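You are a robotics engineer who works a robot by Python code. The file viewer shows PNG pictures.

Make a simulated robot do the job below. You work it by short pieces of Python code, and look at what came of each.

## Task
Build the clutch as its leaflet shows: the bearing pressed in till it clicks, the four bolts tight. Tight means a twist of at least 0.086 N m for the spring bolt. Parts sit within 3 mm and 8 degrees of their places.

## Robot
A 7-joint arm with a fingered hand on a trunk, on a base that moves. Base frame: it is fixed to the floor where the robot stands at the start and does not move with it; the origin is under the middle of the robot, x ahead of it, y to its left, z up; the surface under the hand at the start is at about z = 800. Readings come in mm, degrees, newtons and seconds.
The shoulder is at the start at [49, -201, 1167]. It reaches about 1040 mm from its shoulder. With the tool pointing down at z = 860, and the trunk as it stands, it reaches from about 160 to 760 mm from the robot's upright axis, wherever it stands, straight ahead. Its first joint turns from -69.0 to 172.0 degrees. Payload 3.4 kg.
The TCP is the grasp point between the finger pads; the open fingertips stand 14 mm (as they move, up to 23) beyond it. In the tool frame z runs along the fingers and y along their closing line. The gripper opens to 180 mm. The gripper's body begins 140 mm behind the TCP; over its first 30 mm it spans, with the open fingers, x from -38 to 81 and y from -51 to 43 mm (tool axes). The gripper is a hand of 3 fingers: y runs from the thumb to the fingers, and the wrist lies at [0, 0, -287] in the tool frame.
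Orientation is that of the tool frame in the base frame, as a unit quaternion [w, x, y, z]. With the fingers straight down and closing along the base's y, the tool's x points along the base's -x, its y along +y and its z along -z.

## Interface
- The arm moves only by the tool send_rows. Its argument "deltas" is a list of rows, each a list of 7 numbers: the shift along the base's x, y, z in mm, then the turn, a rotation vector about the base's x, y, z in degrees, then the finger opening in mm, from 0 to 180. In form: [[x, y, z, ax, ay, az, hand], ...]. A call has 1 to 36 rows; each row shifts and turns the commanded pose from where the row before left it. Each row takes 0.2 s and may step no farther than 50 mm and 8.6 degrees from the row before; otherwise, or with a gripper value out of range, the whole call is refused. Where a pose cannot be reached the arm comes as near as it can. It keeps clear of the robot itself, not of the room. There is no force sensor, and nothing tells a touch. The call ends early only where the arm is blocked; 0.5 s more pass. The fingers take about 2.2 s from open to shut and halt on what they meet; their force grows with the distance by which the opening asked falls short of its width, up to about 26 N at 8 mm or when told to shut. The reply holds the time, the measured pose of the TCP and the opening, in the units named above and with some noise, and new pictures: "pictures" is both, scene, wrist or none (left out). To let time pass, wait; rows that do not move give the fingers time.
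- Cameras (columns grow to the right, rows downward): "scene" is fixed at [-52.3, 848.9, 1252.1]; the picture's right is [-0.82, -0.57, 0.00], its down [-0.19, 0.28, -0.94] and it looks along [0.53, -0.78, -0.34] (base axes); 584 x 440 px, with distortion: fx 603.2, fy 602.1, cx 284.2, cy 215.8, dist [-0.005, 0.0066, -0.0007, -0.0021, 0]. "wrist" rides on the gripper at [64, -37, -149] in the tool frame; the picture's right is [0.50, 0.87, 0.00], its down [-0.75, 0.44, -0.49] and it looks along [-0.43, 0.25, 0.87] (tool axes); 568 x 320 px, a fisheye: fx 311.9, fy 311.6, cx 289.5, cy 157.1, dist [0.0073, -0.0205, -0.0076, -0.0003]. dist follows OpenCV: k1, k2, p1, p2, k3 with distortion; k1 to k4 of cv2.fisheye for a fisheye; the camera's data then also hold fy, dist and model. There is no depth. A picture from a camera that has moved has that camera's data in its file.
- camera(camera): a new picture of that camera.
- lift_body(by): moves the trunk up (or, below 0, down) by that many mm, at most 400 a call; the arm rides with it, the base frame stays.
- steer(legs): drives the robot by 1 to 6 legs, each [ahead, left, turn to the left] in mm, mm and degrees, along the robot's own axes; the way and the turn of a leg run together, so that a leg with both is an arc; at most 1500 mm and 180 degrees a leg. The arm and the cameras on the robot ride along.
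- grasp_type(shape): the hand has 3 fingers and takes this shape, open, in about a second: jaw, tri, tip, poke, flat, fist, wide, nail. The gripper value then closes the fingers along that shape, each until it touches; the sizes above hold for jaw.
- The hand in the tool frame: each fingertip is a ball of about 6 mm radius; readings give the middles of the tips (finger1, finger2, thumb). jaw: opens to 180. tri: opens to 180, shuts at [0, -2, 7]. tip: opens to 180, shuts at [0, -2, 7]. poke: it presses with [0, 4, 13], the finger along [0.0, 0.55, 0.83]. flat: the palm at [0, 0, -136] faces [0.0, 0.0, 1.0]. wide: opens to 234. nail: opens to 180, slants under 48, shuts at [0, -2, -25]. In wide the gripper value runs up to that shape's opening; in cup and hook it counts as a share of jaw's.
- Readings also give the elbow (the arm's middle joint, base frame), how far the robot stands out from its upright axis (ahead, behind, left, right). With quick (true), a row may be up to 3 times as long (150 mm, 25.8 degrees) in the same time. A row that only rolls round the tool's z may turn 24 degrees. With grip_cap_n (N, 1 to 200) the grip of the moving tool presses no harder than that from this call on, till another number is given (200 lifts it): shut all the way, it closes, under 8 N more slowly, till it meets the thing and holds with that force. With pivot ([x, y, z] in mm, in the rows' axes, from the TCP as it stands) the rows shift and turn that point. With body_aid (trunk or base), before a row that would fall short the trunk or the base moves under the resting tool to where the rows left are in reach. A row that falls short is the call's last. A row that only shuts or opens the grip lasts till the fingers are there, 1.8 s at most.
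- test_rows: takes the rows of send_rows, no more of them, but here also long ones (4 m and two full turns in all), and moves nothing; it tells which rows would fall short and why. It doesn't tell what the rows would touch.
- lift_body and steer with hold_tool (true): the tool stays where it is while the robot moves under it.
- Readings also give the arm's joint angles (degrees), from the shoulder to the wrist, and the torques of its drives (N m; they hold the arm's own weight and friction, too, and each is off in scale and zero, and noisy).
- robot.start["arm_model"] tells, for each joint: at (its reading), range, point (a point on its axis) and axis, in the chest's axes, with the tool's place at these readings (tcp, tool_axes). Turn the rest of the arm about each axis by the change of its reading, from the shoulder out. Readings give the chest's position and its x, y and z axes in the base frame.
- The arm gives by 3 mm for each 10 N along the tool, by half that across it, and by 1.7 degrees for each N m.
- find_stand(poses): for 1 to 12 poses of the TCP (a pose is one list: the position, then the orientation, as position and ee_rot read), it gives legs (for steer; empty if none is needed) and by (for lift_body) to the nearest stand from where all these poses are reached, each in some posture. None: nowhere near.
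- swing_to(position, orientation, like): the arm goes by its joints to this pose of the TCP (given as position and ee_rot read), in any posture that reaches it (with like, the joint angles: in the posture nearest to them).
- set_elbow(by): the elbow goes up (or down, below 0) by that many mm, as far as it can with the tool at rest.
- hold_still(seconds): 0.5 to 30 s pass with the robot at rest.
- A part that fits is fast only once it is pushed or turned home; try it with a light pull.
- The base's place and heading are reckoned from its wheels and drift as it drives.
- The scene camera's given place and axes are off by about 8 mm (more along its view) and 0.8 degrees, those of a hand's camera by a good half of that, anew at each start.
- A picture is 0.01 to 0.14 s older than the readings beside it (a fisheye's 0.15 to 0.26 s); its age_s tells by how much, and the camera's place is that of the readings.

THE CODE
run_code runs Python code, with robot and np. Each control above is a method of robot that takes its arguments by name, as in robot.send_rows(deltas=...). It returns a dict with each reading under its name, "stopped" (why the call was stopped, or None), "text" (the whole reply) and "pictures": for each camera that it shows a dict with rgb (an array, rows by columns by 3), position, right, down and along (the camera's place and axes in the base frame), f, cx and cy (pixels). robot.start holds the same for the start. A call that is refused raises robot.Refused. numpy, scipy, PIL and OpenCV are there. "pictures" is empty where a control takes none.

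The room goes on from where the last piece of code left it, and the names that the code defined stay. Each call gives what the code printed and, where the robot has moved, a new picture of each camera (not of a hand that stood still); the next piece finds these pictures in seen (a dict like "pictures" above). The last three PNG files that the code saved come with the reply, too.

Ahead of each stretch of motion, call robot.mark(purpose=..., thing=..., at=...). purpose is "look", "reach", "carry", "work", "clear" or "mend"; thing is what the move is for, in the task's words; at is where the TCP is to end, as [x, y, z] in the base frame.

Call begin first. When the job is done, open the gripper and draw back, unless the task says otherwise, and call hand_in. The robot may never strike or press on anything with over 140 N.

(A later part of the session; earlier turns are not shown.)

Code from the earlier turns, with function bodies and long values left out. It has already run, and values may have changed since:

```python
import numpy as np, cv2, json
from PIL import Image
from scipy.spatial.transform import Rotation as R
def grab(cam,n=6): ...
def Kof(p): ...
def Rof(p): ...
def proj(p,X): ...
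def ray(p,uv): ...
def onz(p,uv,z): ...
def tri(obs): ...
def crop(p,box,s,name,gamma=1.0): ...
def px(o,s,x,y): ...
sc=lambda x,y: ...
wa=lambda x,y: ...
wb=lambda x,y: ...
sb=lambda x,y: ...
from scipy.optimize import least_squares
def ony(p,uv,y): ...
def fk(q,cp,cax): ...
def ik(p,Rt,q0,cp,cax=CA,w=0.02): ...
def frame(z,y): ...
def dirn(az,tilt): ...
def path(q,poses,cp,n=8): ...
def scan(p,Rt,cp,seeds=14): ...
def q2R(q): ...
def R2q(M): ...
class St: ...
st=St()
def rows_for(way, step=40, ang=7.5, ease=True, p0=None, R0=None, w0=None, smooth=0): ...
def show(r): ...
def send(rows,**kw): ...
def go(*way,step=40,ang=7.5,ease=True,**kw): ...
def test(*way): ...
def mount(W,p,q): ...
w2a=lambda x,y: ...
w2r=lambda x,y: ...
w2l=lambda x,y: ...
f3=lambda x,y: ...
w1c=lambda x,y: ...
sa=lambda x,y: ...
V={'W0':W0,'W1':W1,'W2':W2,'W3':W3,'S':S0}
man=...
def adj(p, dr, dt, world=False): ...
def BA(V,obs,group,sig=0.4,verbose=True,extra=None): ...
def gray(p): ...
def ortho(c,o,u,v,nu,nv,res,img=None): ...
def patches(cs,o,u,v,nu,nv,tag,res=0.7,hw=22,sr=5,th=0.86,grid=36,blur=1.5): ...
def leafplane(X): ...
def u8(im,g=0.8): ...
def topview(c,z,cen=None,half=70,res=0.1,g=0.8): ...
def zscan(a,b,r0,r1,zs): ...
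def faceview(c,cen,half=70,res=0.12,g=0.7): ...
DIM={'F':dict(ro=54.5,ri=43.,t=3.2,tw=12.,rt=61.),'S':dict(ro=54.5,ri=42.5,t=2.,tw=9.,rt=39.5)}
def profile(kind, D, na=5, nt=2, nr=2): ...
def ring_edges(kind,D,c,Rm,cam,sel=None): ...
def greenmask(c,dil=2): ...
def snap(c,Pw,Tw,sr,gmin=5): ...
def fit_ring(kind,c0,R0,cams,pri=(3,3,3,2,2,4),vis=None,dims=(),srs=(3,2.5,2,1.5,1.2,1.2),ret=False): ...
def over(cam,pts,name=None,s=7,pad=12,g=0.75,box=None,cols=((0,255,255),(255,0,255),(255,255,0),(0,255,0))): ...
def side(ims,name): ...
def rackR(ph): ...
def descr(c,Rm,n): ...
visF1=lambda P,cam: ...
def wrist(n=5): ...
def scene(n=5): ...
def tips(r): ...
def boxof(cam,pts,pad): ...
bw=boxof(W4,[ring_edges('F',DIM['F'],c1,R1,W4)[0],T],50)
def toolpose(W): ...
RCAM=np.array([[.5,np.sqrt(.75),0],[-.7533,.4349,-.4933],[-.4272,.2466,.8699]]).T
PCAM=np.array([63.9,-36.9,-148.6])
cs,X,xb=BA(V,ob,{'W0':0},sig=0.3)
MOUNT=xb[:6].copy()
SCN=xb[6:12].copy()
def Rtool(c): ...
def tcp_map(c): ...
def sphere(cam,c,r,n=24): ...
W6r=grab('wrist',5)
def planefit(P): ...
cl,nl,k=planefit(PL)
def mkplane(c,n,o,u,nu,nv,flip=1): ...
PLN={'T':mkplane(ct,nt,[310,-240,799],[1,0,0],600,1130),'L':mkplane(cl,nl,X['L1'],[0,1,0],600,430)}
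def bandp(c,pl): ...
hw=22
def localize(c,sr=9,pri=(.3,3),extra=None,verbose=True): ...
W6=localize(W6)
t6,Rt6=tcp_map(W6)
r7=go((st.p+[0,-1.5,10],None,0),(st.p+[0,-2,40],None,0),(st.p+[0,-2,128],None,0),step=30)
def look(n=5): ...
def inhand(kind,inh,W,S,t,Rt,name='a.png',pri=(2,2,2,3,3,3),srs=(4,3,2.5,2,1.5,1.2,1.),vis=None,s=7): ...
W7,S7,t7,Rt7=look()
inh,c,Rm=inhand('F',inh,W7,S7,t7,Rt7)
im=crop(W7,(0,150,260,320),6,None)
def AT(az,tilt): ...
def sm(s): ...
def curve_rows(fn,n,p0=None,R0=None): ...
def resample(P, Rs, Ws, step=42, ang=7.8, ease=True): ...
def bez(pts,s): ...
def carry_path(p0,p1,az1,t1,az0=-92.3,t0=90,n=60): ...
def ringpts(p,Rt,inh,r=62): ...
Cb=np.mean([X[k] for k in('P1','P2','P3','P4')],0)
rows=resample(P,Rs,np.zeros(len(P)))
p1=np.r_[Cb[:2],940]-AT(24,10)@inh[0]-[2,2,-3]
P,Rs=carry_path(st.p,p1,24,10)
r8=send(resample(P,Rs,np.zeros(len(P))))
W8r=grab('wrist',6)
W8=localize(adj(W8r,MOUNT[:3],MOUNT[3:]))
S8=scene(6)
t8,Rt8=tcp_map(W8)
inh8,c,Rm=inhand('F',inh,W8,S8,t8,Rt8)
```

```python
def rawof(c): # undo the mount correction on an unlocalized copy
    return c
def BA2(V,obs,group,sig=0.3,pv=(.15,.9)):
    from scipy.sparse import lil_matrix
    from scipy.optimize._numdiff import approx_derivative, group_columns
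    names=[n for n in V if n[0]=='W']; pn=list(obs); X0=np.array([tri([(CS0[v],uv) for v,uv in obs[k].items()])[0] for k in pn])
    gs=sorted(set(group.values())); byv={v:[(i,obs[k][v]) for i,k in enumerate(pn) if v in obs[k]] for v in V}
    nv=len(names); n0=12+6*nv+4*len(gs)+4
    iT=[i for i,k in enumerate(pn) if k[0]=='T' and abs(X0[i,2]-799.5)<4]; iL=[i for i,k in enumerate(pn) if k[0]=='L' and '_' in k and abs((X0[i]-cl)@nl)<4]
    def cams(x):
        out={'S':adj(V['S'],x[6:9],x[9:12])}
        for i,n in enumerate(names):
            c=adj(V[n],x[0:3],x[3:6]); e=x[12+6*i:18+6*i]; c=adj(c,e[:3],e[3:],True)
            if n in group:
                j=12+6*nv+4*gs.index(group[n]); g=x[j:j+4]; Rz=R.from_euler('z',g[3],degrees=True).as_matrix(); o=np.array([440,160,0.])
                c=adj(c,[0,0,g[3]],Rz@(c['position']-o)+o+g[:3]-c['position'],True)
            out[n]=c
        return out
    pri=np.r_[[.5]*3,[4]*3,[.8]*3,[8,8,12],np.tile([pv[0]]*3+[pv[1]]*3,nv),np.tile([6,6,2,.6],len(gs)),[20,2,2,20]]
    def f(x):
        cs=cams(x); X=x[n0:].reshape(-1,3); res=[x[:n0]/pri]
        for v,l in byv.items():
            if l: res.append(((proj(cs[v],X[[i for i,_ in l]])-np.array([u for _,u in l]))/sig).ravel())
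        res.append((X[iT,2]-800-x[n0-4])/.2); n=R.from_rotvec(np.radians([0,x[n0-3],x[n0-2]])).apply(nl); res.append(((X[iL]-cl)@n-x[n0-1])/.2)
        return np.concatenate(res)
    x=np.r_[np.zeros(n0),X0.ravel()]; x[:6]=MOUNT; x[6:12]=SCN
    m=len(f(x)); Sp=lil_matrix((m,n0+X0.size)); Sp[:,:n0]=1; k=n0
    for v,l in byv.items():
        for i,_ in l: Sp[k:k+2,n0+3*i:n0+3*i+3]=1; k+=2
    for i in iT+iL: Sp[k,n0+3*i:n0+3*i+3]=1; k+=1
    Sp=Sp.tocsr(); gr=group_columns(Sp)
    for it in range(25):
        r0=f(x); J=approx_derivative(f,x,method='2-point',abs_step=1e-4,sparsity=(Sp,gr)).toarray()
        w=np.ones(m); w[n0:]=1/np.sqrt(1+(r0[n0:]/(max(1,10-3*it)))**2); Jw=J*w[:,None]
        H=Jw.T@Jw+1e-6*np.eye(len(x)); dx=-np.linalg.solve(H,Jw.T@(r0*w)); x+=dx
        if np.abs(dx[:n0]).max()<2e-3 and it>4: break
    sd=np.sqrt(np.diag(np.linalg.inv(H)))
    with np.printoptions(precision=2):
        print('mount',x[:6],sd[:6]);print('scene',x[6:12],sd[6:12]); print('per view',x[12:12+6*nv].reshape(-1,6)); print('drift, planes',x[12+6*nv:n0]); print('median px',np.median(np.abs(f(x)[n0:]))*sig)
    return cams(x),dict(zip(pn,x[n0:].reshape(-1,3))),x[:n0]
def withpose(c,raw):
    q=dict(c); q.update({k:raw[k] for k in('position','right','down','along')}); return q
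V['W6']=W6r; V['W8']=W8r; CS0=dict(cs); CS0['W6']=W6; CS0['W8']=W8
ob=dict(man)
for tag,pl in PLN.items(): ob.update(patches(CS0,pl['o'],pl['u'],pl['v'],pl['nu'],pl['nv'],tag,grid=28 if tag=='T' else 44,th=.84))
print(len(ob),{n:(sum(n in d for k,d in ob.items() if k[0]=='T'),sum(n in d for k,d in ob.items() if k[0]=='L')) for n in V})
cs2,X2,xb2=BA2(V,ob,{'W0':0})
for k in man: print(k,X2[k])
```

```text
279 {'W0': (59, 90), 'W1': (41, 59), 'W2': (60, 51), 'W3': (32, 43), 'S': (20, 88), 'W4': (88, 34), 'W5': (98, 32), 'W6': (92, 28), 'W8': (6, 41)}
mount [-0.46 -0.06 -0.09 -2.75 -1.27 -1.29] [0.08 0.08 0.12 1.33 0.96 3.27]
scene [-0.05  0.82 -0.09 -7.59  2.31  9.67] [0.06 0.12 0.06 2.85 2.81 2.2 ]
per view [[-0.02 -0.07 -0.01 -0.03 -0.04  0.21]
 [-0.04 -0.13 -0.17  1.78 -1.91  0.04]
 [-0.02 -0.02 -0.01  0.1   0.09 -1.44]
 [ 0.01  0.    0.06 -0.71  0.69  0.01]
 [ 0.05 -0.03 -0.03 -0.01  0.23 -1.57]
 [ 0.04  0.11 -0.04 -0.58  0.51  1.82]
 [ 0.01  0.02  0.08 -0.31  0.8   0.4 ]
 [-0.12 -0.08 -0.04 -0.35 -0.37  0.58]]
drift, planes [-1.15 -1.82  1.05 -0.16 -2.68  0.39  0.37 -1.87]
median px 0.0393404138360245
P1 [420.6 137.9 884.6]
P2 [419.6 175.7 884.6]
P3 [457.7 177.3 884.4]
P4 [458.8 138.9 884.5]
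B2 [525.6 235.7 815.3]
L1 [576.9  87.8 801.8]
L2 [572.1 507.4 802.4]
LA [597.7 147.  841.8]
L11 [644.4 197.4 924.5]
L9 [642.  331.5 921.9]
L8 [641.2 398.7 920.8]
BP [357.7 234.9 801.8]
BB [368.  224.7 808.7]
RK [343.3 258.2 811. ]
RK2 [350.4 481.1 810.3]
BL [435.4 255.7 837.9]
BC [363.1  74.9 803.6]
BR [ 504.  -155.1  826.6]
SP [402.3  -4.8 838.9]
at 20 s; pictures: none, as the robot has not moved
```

```python
cs,X,xb=cs2,X2,xb2; MOUNT=xb[:6].copy(); SCN=xb[6:12].copy(); ZT=800+xb[-4]
nl=R.from_rotvec(np.radians([0,xb[-3],xb[-2]])).apply(nl); cl=cl+nl*xb[-1]
Lp=PLN; PLN={'T':mkplane(np.array([0,0,ZT]),np.array([0,0,1.]),[310,-240,ZT],[1,0,0],600,1130),'L':mkplane(cl,nl,X['L1'],[0,1,0],600,430)}
if PLN['L']['v'][2]<0: PLN['L']['v']*=-1
TPL=[]
for tag,pl in PLN.items():
    O={n:bandp(cs[n],pl) for n in cs}
    for k,d in ob.items():
        if k[0]==tag and '_' in k and abs((X[k]-pl['o'])@np.cross(pl['u'],pl['v']))<.6:
            x,y=[int(round((X[k]-pl['o'])@pl[a]/.7)) for a in 'uv']; P=pl['o']+.7*(x*pl['u']+y*pl['v'])
            n=min(d,key=lambda n:np.linalg.norm(cs[n]['position']-P)/cs[n]['f']); Tm=O[n][0][max(0,y-hw):y+hw+1,max(0,x-hw):x+hw+1]
            if Tm.shape==(45,45): TPL.append((tag,x,y,Tm.copy(),P))
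print(len(TPL))
ball,e=tri([(cs['W4'],px(bw,7,668,1144)),(cs['S'],px((50,230),12,678,885))]); print(ball,e)
Rt=Rtool(cs['W4']); PC=Rt.T@(cs['W4']['position']-(ball-Rt@np.array([-14.8,8.7,6.8]))); print('PC',PC,'kinematic',PCAM+RCAM@MOUNT[3:])
Cb=np.mean([X[k] for k in('P1','P2','P3','P4')],0)
BK=dict(x=Cb[0],y=Cb[1],yaw=1.6,zw=865.,zh=860.,zp=Cb[2],rwi=56.,rwo=60.,sw=16.,rhi=33.,rh=38.5,rs=41.5,spw=9.,rp=5.3,zb=803.,hb=79.5)
def basket(B,parts='whpb'):
    P=[];T=[];G=[]
    def add(p,t,g): P.append(p);T.append(t);G.append(g)
    def arc(r,z,a0,a1,n,g,c=(0,0)):
        for a in a0+(a1-a0)*(np.arange(n)+.5)/n: add([c[0]+r*np.cos(a),c[1]+r*np.sin(a),z],[-np.sin(a),np.cos(a),0],g)
    if 'w' in parts:
      for k in range(8):
        a=k*np.pi/4; h=np.arcsin((B['sw']/2+2.5)/58)
        for r_ in('rwi','rwo'): arc(B[r_],B['zw'],a+h,a+np.pi/4-h,6,0)
        e=np.array([np.cos(a),np.sin(a),0]); f=np.array([-e[1],e[0],0])
        for sd in(-1,1): add(e*57.5+f*sd*B['sw']/2+[0,0,B['zw']-1],e,1)
    if 'h' in parts:
      arc(B['rhi'],B['zh'],0,2*np.pi,36,2)
      for k in range(12):
        a=np.radians(15+30*k); e=np.array([np.cos(a),np.sin(a),0]); f=np.array([-e[1],e[0],0]); arc(B['rh'],B['zh'],a+.17,a+np.pi/6-.17,2,2)
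        for u in(-2,2): add(e*B['rs']+f*u+[0,0,B['zh']],f,2)
        for sd in(-1,1): add(e*40+f*sd*B['spw']/2+[0,0,B['zh']],e,3)
    if 'p' in parts:
      for k in range(4): a=np.radians(45+90*k); arc(B['rp'],B['zp'],0,2*np.pi,10,4,(27*np.cos(a),27*np.sin(a)))
    if 'b' in parts:
      for k in range(4):
        a=k*np.pi/2; e=np.array([np.cos(a),np.sin(a),0]); f=np.array([-e[1],e[0],0])
        for u in np.linspace(-72,72,13): add(e*B['hb']+f*u+[0,0,B['zb']],f,5)
    Rz=R.from_euler('z',B['yaw'],degrees=True).as_matrix(); return np.array(P)@Rz.T+[B['x'],B['y'],0],np.array(T)@Rz.T,np.array(G)
def fit_basket(B,cams,keys,parts='whp',srs=(2,1.5,1.2,1.)):
    x=np.zeros(len(keys)); un=lambda x:{**B,**{k:B[k]+d for k,d in zip(keys,x)}}
    for sr in srs:
        Pw,Tw,_=basket(un(x),parts); ms=[(c,*snap(c,Pw,Tw,sr)) for c in cams]
        x=least_squares(lambda x:np.concatenate([x*.3]+[((proj(c,basket(un(x),parts)[0])-tg)*n).sum(1)*w for c,tg,n,w in ms]),x,loss='cauchy',f_scale=.35,max_nfev=12).x
    return un(x)
BK=fit_basket(BK,[cs[n] for n in('W2','W0','W8','W3','S','W1')],['x','y','yaw','zw','zh','zp','rwi','rwo','sw','rhi','rh','rs','spw','rp']); print({k:round(float(v),2) for k,v in BK.items()})
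side([over(cs[n],basket(BK,'whp')[0],s=s_,pad=8) for n,s_ in(('W2',6),('W8',6))],'a.png'); over(cs['S'],basket(BK)[0],'b.png',s=10,pad=8)
```

```text
180
[428.6 477.8 944.4] [array([-0.1, -1.5]), array([-0.8, -0.4])]
PC [  65.4  -42.5 -152.6] kinematic [  64.   -40.1 -149.1]
{'x': 439.66, 'y': 157.38, 'yaw': 1.85, 'zw': 864.64, 'zh': 859.61, 'zp': 884.2, 'rwi': 56.77, 'rwo': 60.65, 'sw': 15.05, 'rhi': 33.84, 'rh': 38.4, 'rs': 41.41, 'spw': 9.23, 'rp': 5.33, 'zb': 803.0, 'hb': 79.5}
at 20 s; pictures: a.png, b.png
```

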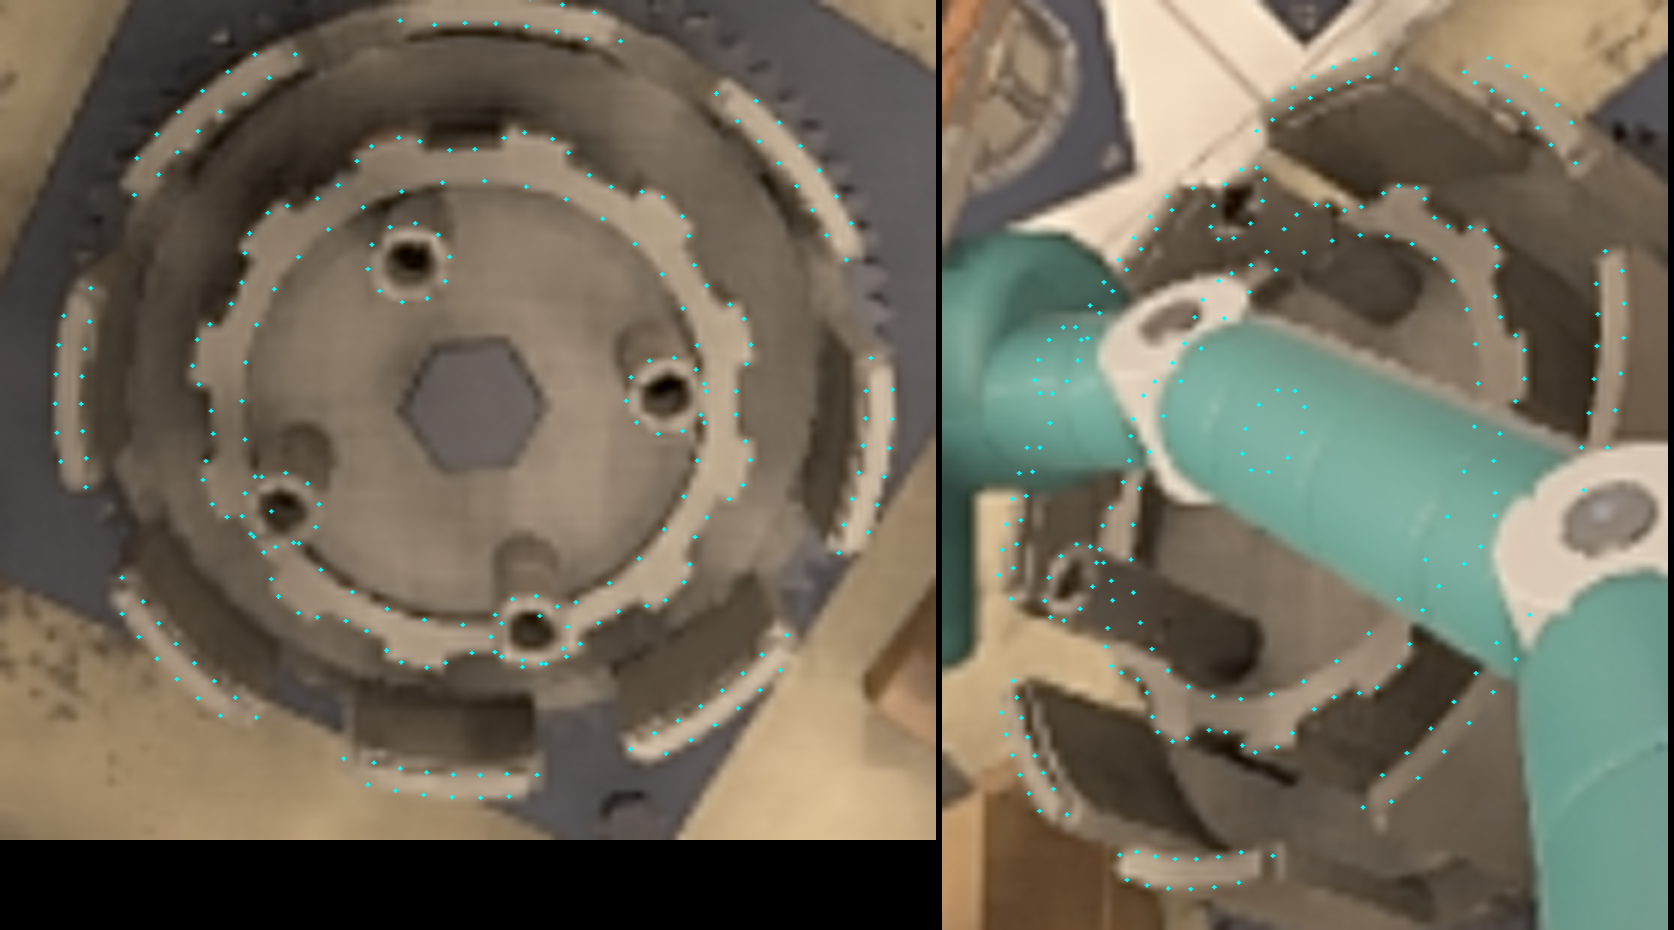

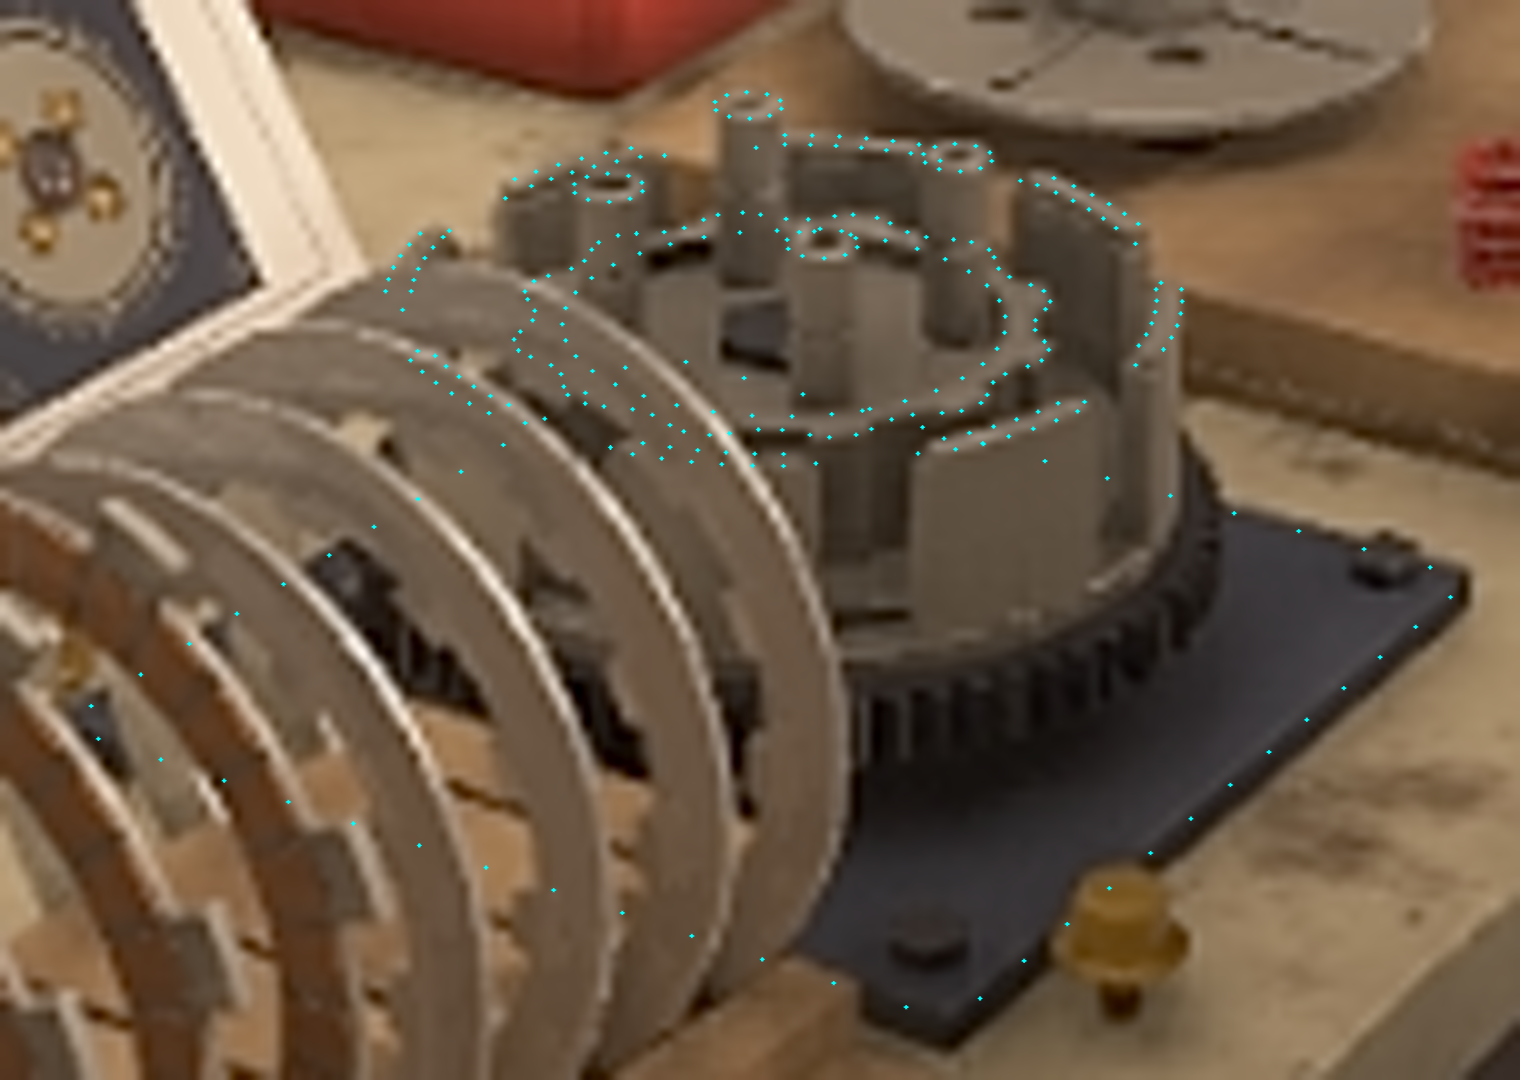

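```python
BK.update(hb=81.,zb=803.3)
def lock(c,mask=None,srs=(2,1.5,1.2),parts='whp',pr=(.08,.6),verbose=True):
    Pw,Tw,G=basket(BK,parts); x=np.zeros(6)
    for sr in srs:
        tg,n,w=snap(adj(c,x[:3],x[3:],True),Pw,Tw,sr)
        if mask is not None: w=w*mask(Pw,c)
        x=least_squares(lambda x:np.r_[x/np.repeat(pr,3)*.6,((proj(adj(c,x[:3],x[3:],True),Pw)-tg)*n).sum(1)*w],x,loss='cauchy',f_scale=.35,max_nfev=15).x
    if verbose:
        with np.printoptions(precision=2): print('lock',x)
    return adj(c,x[:3],x[3:],True)
SL=lock(cs['S'],mask=lambda P,c:(proj(c,P)[:,0]>proj(c,[[BK['x'],BK['y'],860]])[0,0]-12)*1.)
def scene(n=5): return withpose(grab('scene',n),SL)
def escore(kind,c,Rm,cams):
    tot=0
    for cam in cams:
        Pw,Tw,_=ring_edges(kind,DIM[kind],c,Rm,cam); tg,n,w=snap(cam,Pw,Tw,1.5); d=((proj(cam,Pw)-tg)*n).sum(1); tot+=np.sum(w*np.exp(-.5*(d/.6)**2))
    return tot
def inhand(kind,inh,W,S,t,Rt,name='a.png',pri=(1.5,1.5,1.5,2,2,2),vis=None,s=7,starts=((0,0,0),(-2,0,0),(2,0,0),(0,3,0),(0,-3,0),(0,0,3),(0,0,-3),(-2,3,0),(2,-3,0)),extra=None):
    best=None; pv=np.array([0,-1,6.])
    for dy,sg,ro in starts:
        Q=R.from_rotvec(np.radians([-sg,0,ro])).as_matrix(); c0=Q@(inh[0]-pv)+pv+[0,dy,0]
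        o=fit_ring(kind,t+Rt@c0,Rt@Q@inh[1],[W,S],pri=pri,srs=(2.5,1.6,1.2),vis=vis)
        if best is None or o[3]>best[3]: best=o
    c,Rm,_,sco=fit_ring(kind,best[0],best[1],[W,S],pri=pri,srs=(1.2,1.,1.),vis=vis)
    out=((c-t)@Rt,Rt.T@Rm); n=out[1][:,2]*np.sign(out[1][1,2]); e=out[1][:,0]
    print('in hand: centre',out[0],'sag %.1f roll %.1f'%(np.degrees(np.arcsin(-n[2])),np.degrees(np.arcsin(n[0]))),'phase %.1f'%(np.degrees(np.arctan2(-e[0],-e[2]))%(45 if kind=='F' else 30)),'score %.0f'%sco)
    if name: side([over(cm,[ring_edges(kind,DIM[kind],c,Rm,cm)[0]]+(extra or []),s=s*(1 if cm is W else 1.3),pad=12) for cm in(W,S)],name)
    return out,c,Rm
W8=lock(cs['W8']); S8=withpose(S8,SL); t8,Rt8=tcp_map(W8); print(t8,t8-st.p,np.degrees(R.from_matrix(Rt8@st.R.T).as_rotvec()))
inh8,c,Rm=inhand('F',inh,W8,S8,t8,Rt8)
for cm in(W8,S8):
    c_,R_,_,sco=fit_ring('F',c,Rm,[cm],pri=(1.5,1.5,1.5,2,2,2),srs=(1.5,1.2,1.)); print(c_-c,np.degrees(R.from_matrix(R_@Rm.T).as_rotvec()),sco)
```

```text
lock [ 0.01 -0.01  0.   -0.    0.04  0.02]
lock [-0.01  0.01  0.01  0.04  0.25  0.13]
[391.5 136.7 945.6] [ 2.5  1.  -4.1] [-0.3  0.1 -0.2]
in hand: centre [ 0.  -1.4 53.7] sag -0.5 roll 5.7 phase 20.2 score 216
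[ 0.4  0.6 -0.4] [0.1 0.  0.2] 114.93178574950961
[ 0.5 -0.6 -0.1] [ 0.1 -0.1  0.1] 110.74991081542373
at 20 s; pictures: a.png
```

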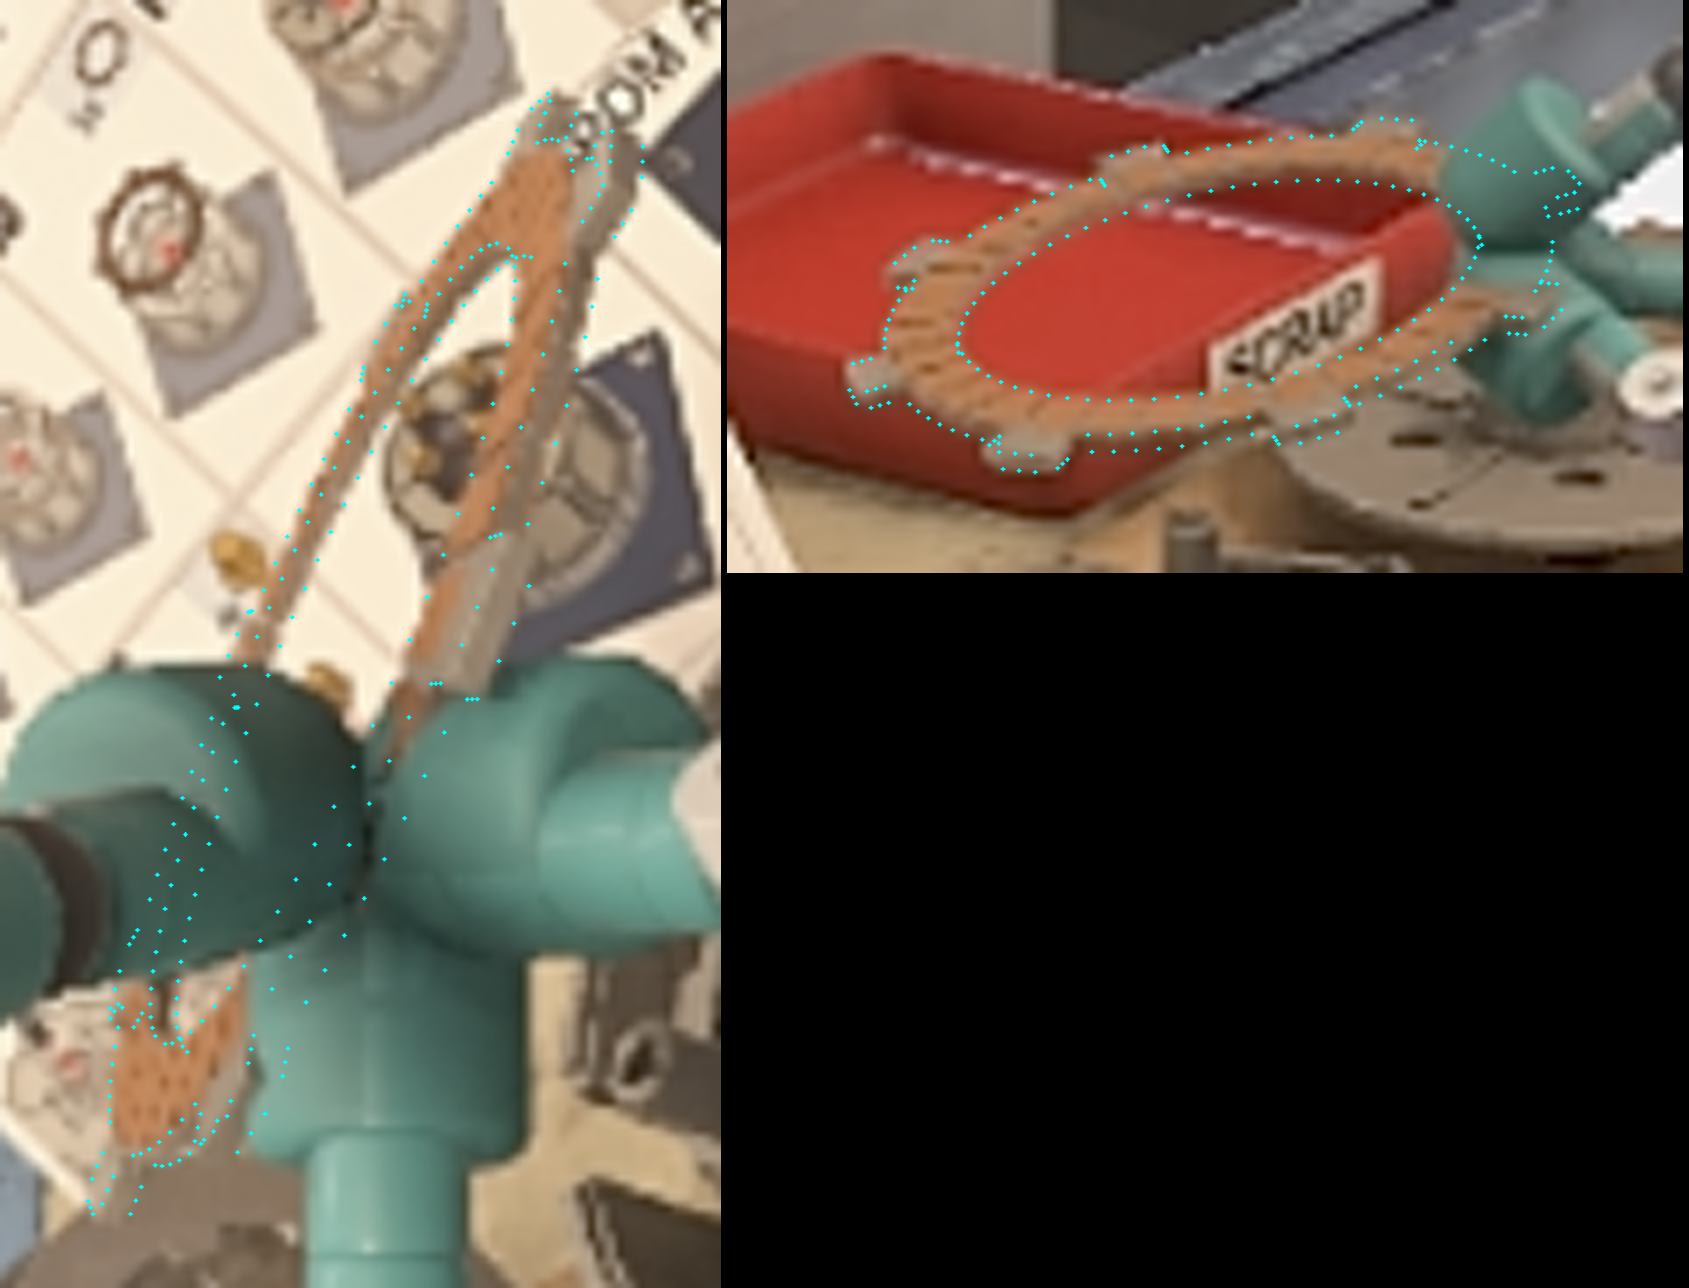

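```python
def ring_target(kind,inh,az0,tilt,zc,du=1.1,dv=0.):
    # tool pose (map frame) that puts the held ring over the basket, features in line, tilted down at the far side
    n=inh[1][:,2]*-np.sign(inh[1][1,2]); f=np.array([0,0,1.]); f=f-n*(f@n); f/=np.linalg.norm(f); Ft=np.c_[f,np.cross(n,f),n]   # far, left, up in the tool frame
    e=Ft.T@inh[1][:,0]; ph=np.degrees(np.arctan2(e[1],e[0])); per=45 if kind=='F' else 30
    az=BK['yaw']-ph; az+=per*np.round((az0-az)/per)
    Fw=R.from_euler('ZY',[az,tilt],degrees=True).as_matrix(); Rt=Fw@Ft.T; d=dirn(az,0)
    c=np.array([BK['x'],BK['y'],zc])+du*d+dv*np.cross([0,0,1.],d); return c-Rt@inh[0],Rt,az
def tocmd(p,Rt,t,Rm): # move so that the tool, seen at (t,Rm), comes to (p,Rt)
    return st.p+(p-t),Rt@Rm.T@st.R
def ringerr(kind,c,Rm,az):
    n=Rm[:,2]*np.sign(Rm[2,2]); d=dirn(az,0); l=np.cross([0,0,1.],d); e=c-[BK['x'],BK['y'],0]; per=45 if kind=='F' else 30
    rv=np.cross(n,[0,0,1.]); Q=R.from_rotvec(rv/np.linalg.norm(rv)*np.arccos(n[2])).as_matrix(); f=Q@Rm[:,0]
    print('ring: far %.2f left %.2f z %.1f tilt %.1f side %.1f turn %.1f'%(e@d,e@l,c[2],np.degrees(np.arcsin(n@d)),np.degrees(np.arcsin(n@l)),(np.degrees(np.arctan2(f[1],f[0]))-BK['yaw']+per/2)%per-per/2))
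def look(n=5,lk=True):
    W=localize(wrist(n)); W=lock(W) if lk else W; S=scene(n); t,Rt=tcp_map(W); print('tcp map',t,'minus cmd',t-st.p,'rot',np.degrees(R.from_matrix(Rt@st.R.T).as_rotvec())); return W,S,t,Rt
p,Rt,az=ring_target('F',inh8,24,13,885); print(p,az)
r=go((*tocmd(p,Rt,t8,Rt8),0),step=25,ang=4); print(r['fingertips'])
W,S,t,Rt=look(); inh9,c,Rm=inhand('F',inh8,W,S,t,Rt,extra=[basket(BK,'whp')[0]]); ringerr('F',c,Rm,az)
for cm in(W,S):
    c_,R_,_,sco=fit_ring('F',c,Rm,[cm],pri=(1.5,1.5,1.5,2,2,2),srs=(1.5,1.2,1.)); ringerr('F',c_,R_,az)
```

```text
[391.9 138.1 896.2] 22.163331146450673
t 21.3 pos [390.1, 133.8, 898.9] dp [ 0.7 -3.3 -1.4] dR [-0.3  0.2  0.1] w 3.1 q [  80.   74. -117.  120.  -52.  -36.  -47.]  
[[3.6, 2.2, 6.3], [-0.1, 2.7, 5.1], [-0.3, -5.4, 5.7]]
loc 49 [ 0.1 -0.1  0.2  1.6  0.2 -0.8] med 0.07
lock [ 0.01  0.    0.01 -0.04  0.16  0.33]
tcp map [392.  138.5 896.4] minus cmd [ 2.6  1.4 -3.9] rot [-0.1  0.1  0.3]
in hand: centre [-0.1 -1.3 53.7] sag -0.3 roll 5.8 phase 20.4 score 196
ring: far 1.29 left 0.84 z 885.3 tilt 13.0 side 0.0 turn 0.2
ring: far 2.70 left 1.15 z 884.8 tilt 12.8 side -0.1 turn 0.1
ring: far 1.03 left 0.38 z 885.0 tilt 13.3 side 0.0 turn 0.1
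at 21 s; pictures: scene, wrist, a.png
```

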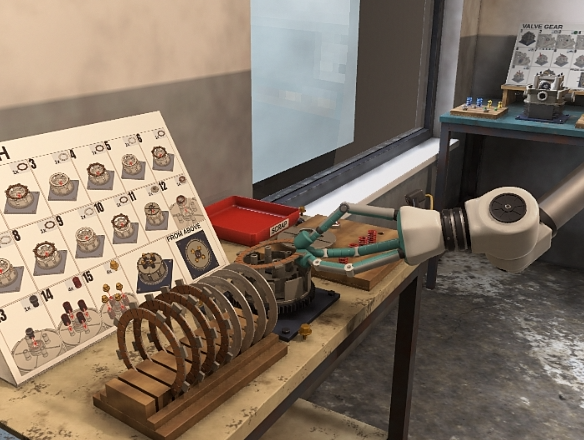

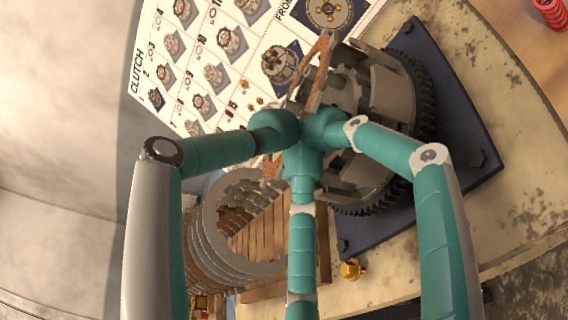

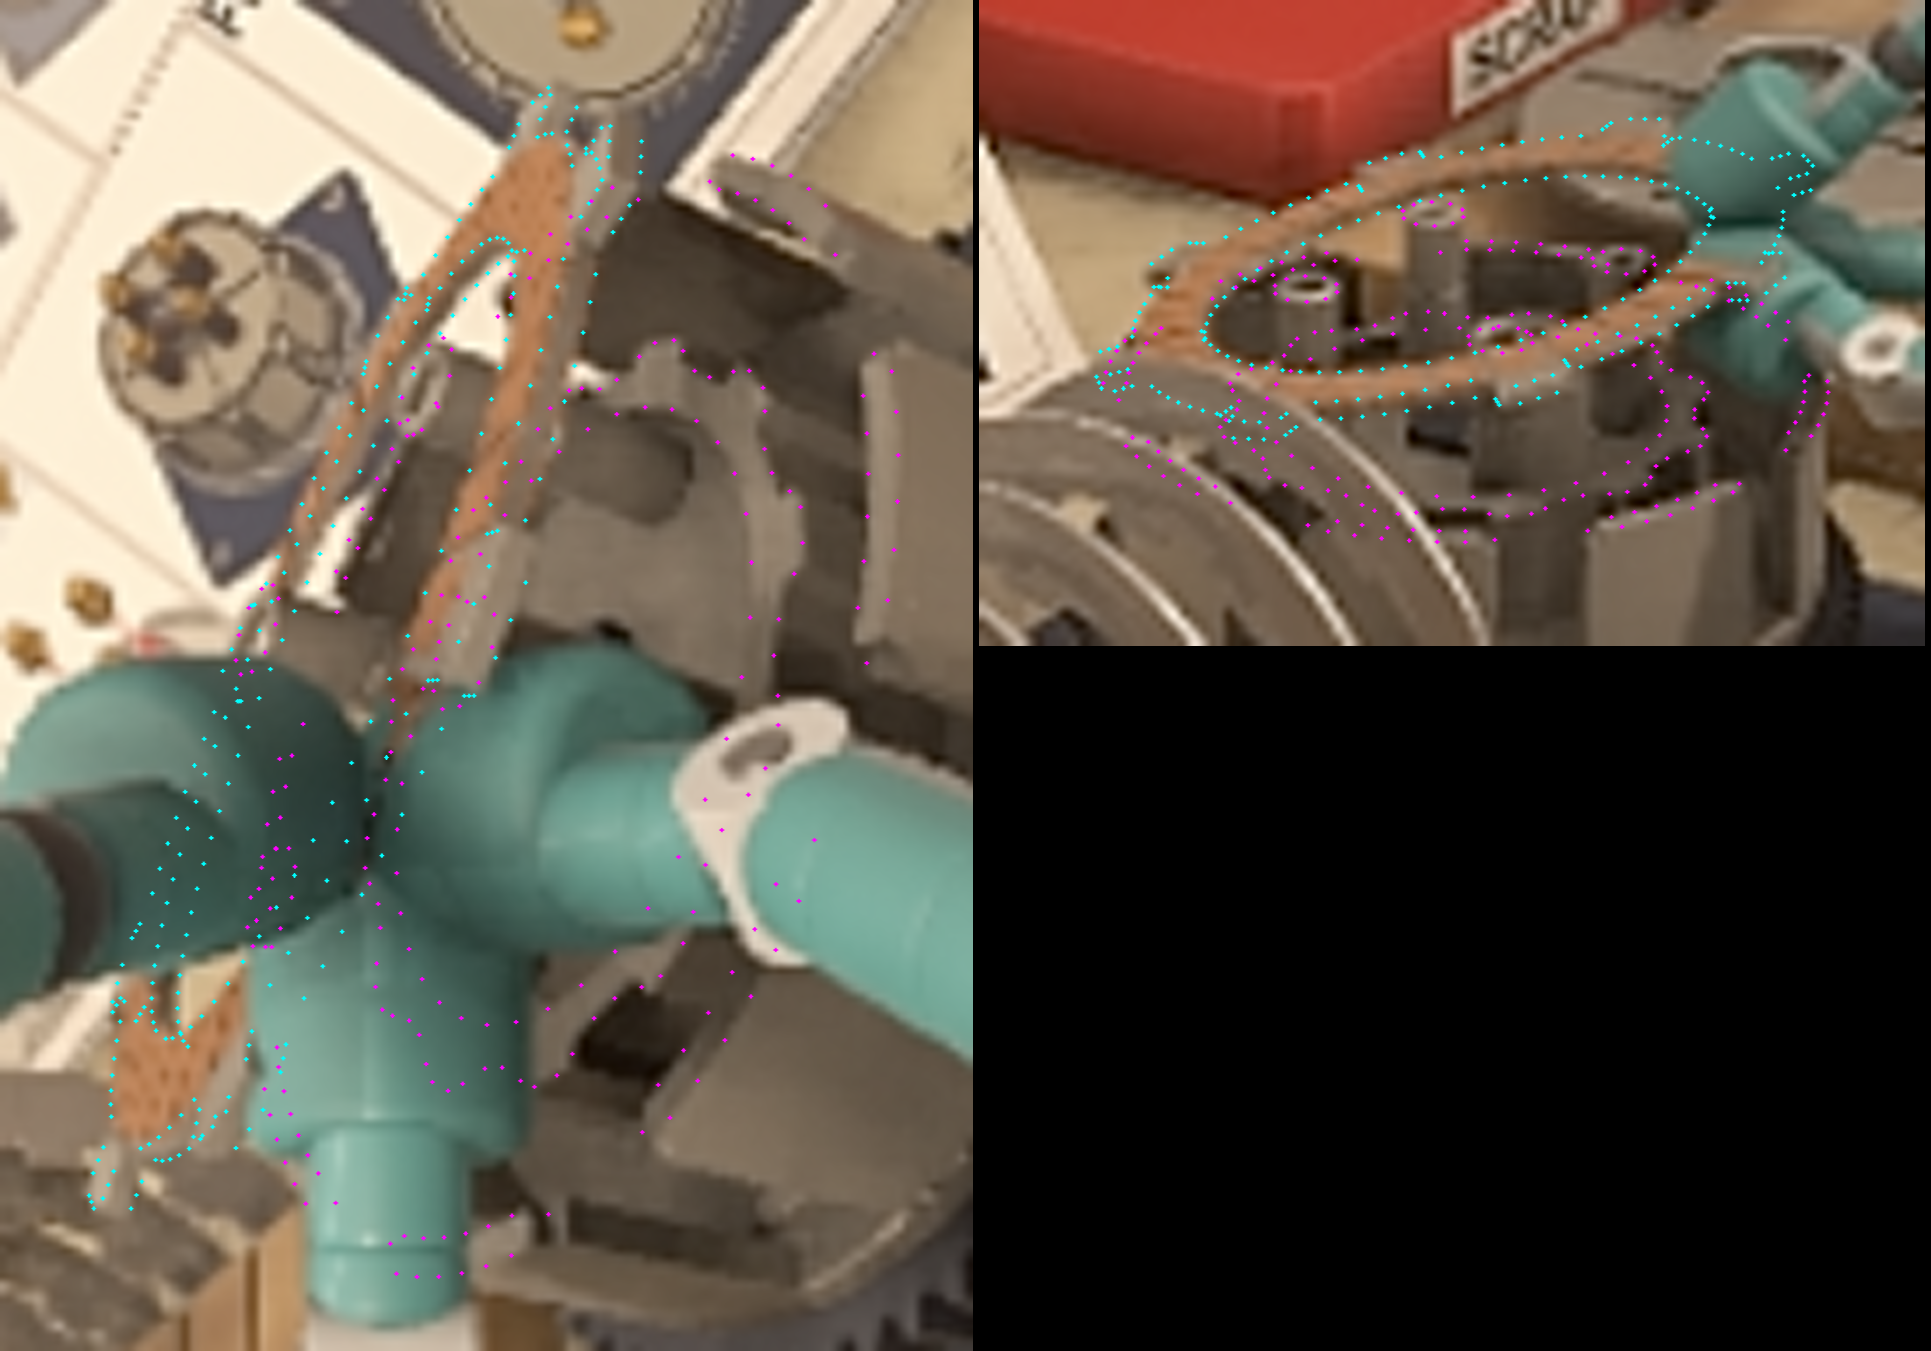

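```python
p,Rt_,az=ring_target('F',inh9,24,13,871.3,du=1.1)
r=go((*tocmd(p,Rt_,t,Rt),0),step=6,ease=False); print(r['fingertips'])
W,S,t,Rt=look(); inh10,c,Rm=inhand('F',inh9,W,S,t,Rt,starts=((0,0,0),(0,-2,0)),extra=[basket(BK,'w')[0]]); ringerr('F',c,Rm,az)
```

```text
t 23.0 pos [390.4, 133.9, 885.5] dp [ 0.9 -2.6 -0.8] dR [-0.   0.4  0.2] w 3.1 q [  79.   73. -117.  119.  -54.  -36.  -46.]  
[[3.6, 2.2, 6.3], [-0.1, 2.7, 5.1], [-0.3, -5.4, 5.7]]
loc 48 [-0.1  0.   0.1  1.4  1.   1. ] med 0.07
lock [-0.   -0.    0.    0.01  0.1  -0.08]
tcp map [392.5 138.  882.9] minus cmd [ 3.   1.6 -3.4] rot [-0.4  0.3  0.2]
in hand: centre [-0.  -1.3 54.2] sag -0.4 roll 5.9 phase 20.3 score 164
ring: far 1.98 left -0.18 z 871.4 tilt 13.2 side 0.2 turn -0.1
at 23 s; pictures: scene, wrist, a.png
```

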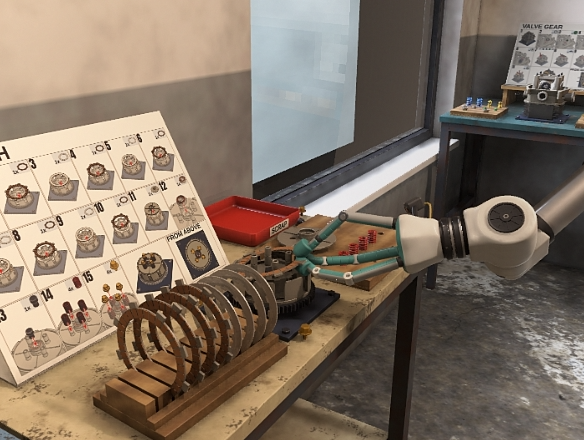

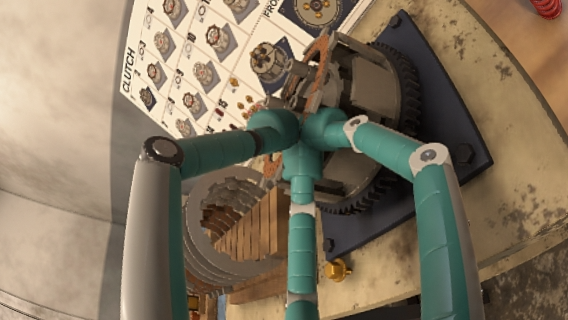

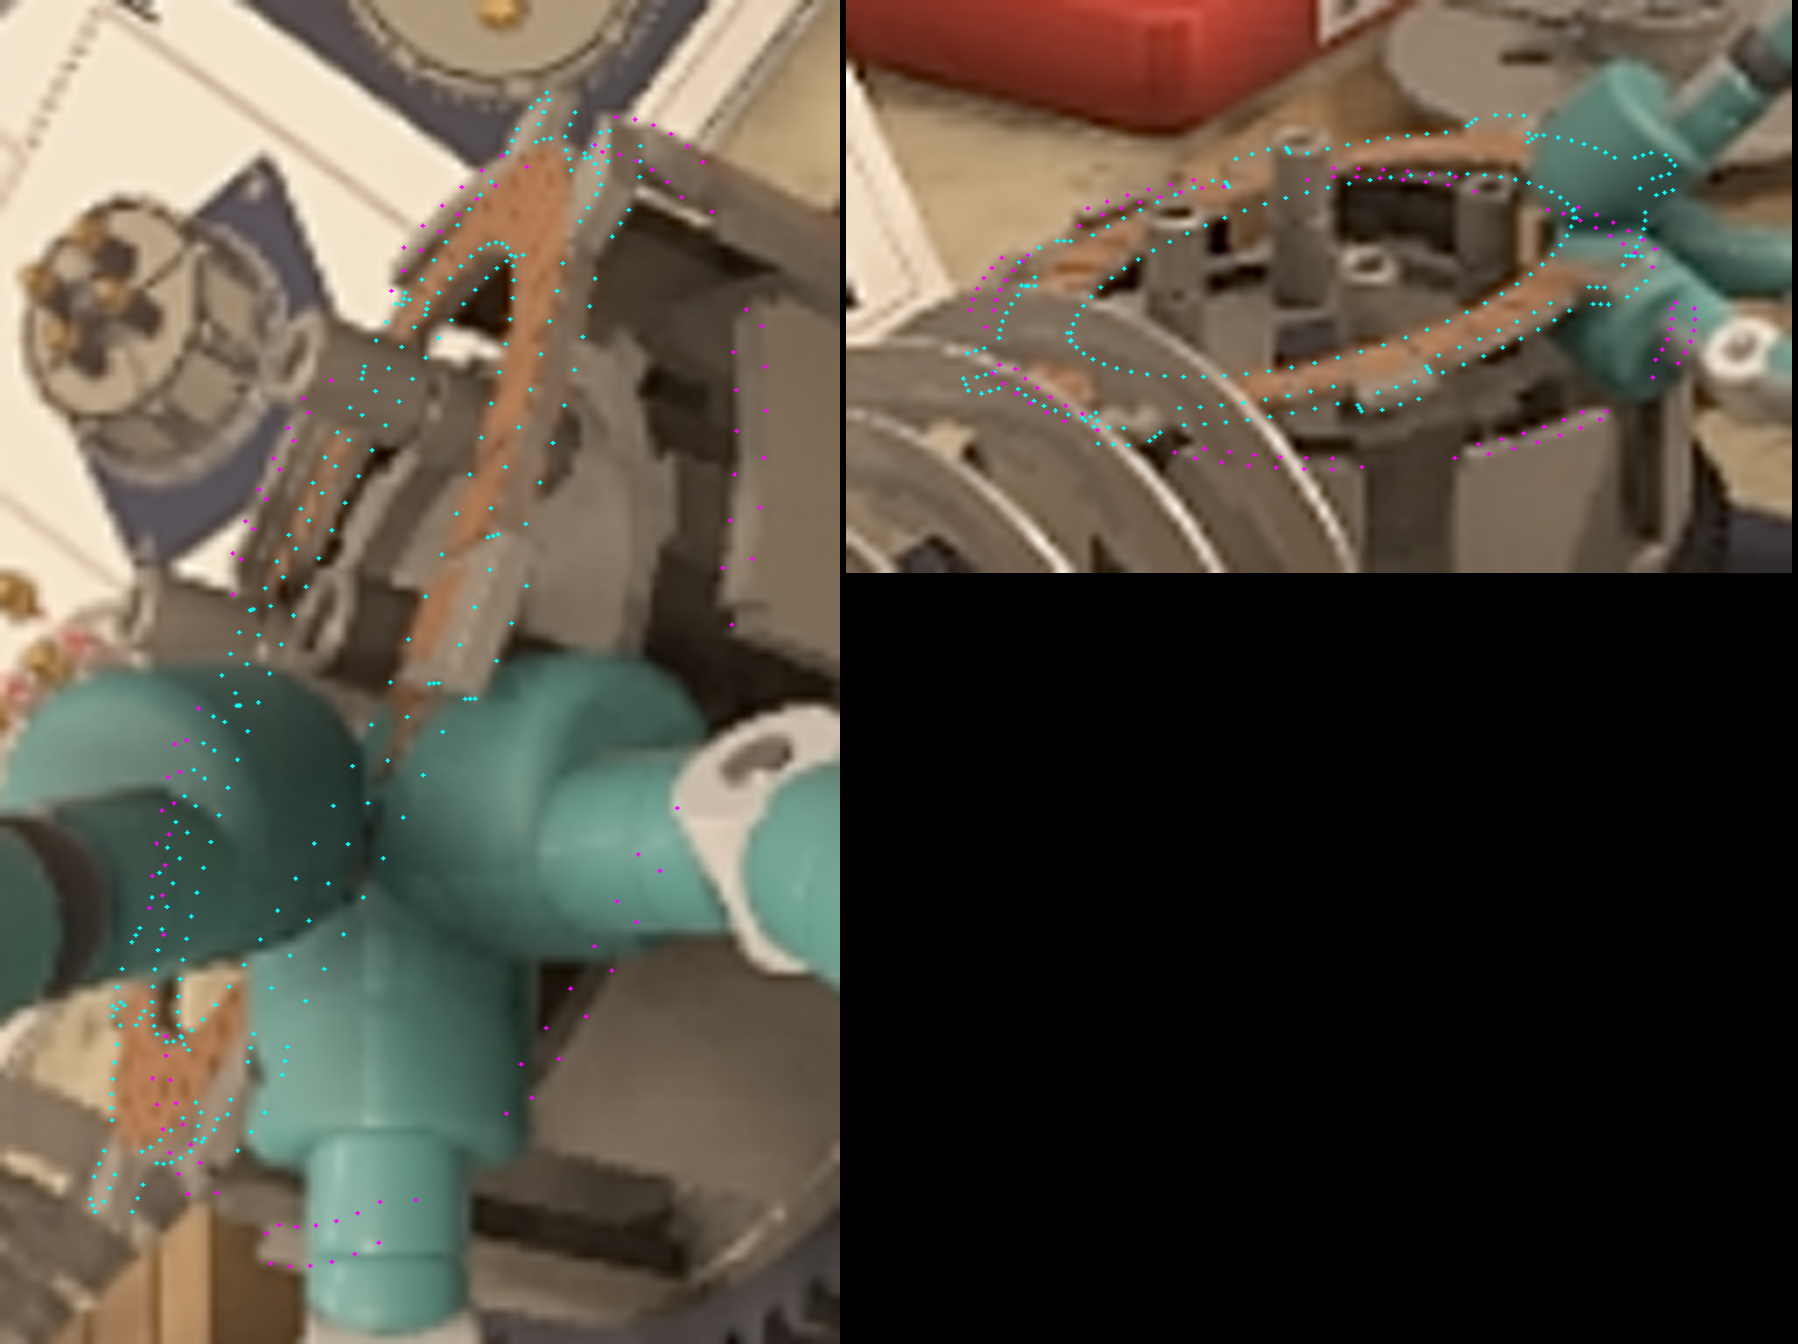

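```python
robot.mark(purpose='clear',thing='friction plate',at=list(map(float,st.p-25*dirn(az,0))))
r=send([[0,0,0,0,0,0,12]]); print(r['fingertips'])
W,S,t,Rt=look()
def both(W,S,name='a.png',pts=None,sw=6,ss=10,z=865):
    a=np.linspace(0,6.28,16); ring=np.c_[BK['x']+66*np.cos(a),BK['y']+66*np.sin(a),0*a]; vol=[ring+[0,0,830],ring+[0,0,890]]
    ims=[]
    for c_,s_ in((W,sw),(S,ss)):
        b=boxof(c_,vol,4); ims.append(crop(c_,b,s_,None,.75) if pts is None else over(c_,pts,s=s_,box=b))
    side(ims,name)
both(W,S)
```

```text
t 24.0 pos [390.2, 134.2, 885.8] dp [ 0.7 -2.3 -0.5] dR [-0.2  0.4  0.2] w 13.3 q [  79.   73. -117.  119.  -54.  -37.  -46.]  
[[6.6, 6.4, 5.9], [-4.4, 5.3, 5.2], [-0.9, -9.3, 5.0]]
loc 47 [-0.1  0.1  0.1  1.5  0.9  1.5] med 0.07
lock [-0.04  0.    0.01  0.02  0.22 -0.05]
tcp map [392.3 138.5 883.3] minus cmd [ 2.9  2.1 -3. ] rot [-0.4  0.3  0.2]
at 24 s; pictures: scene, wrist
```

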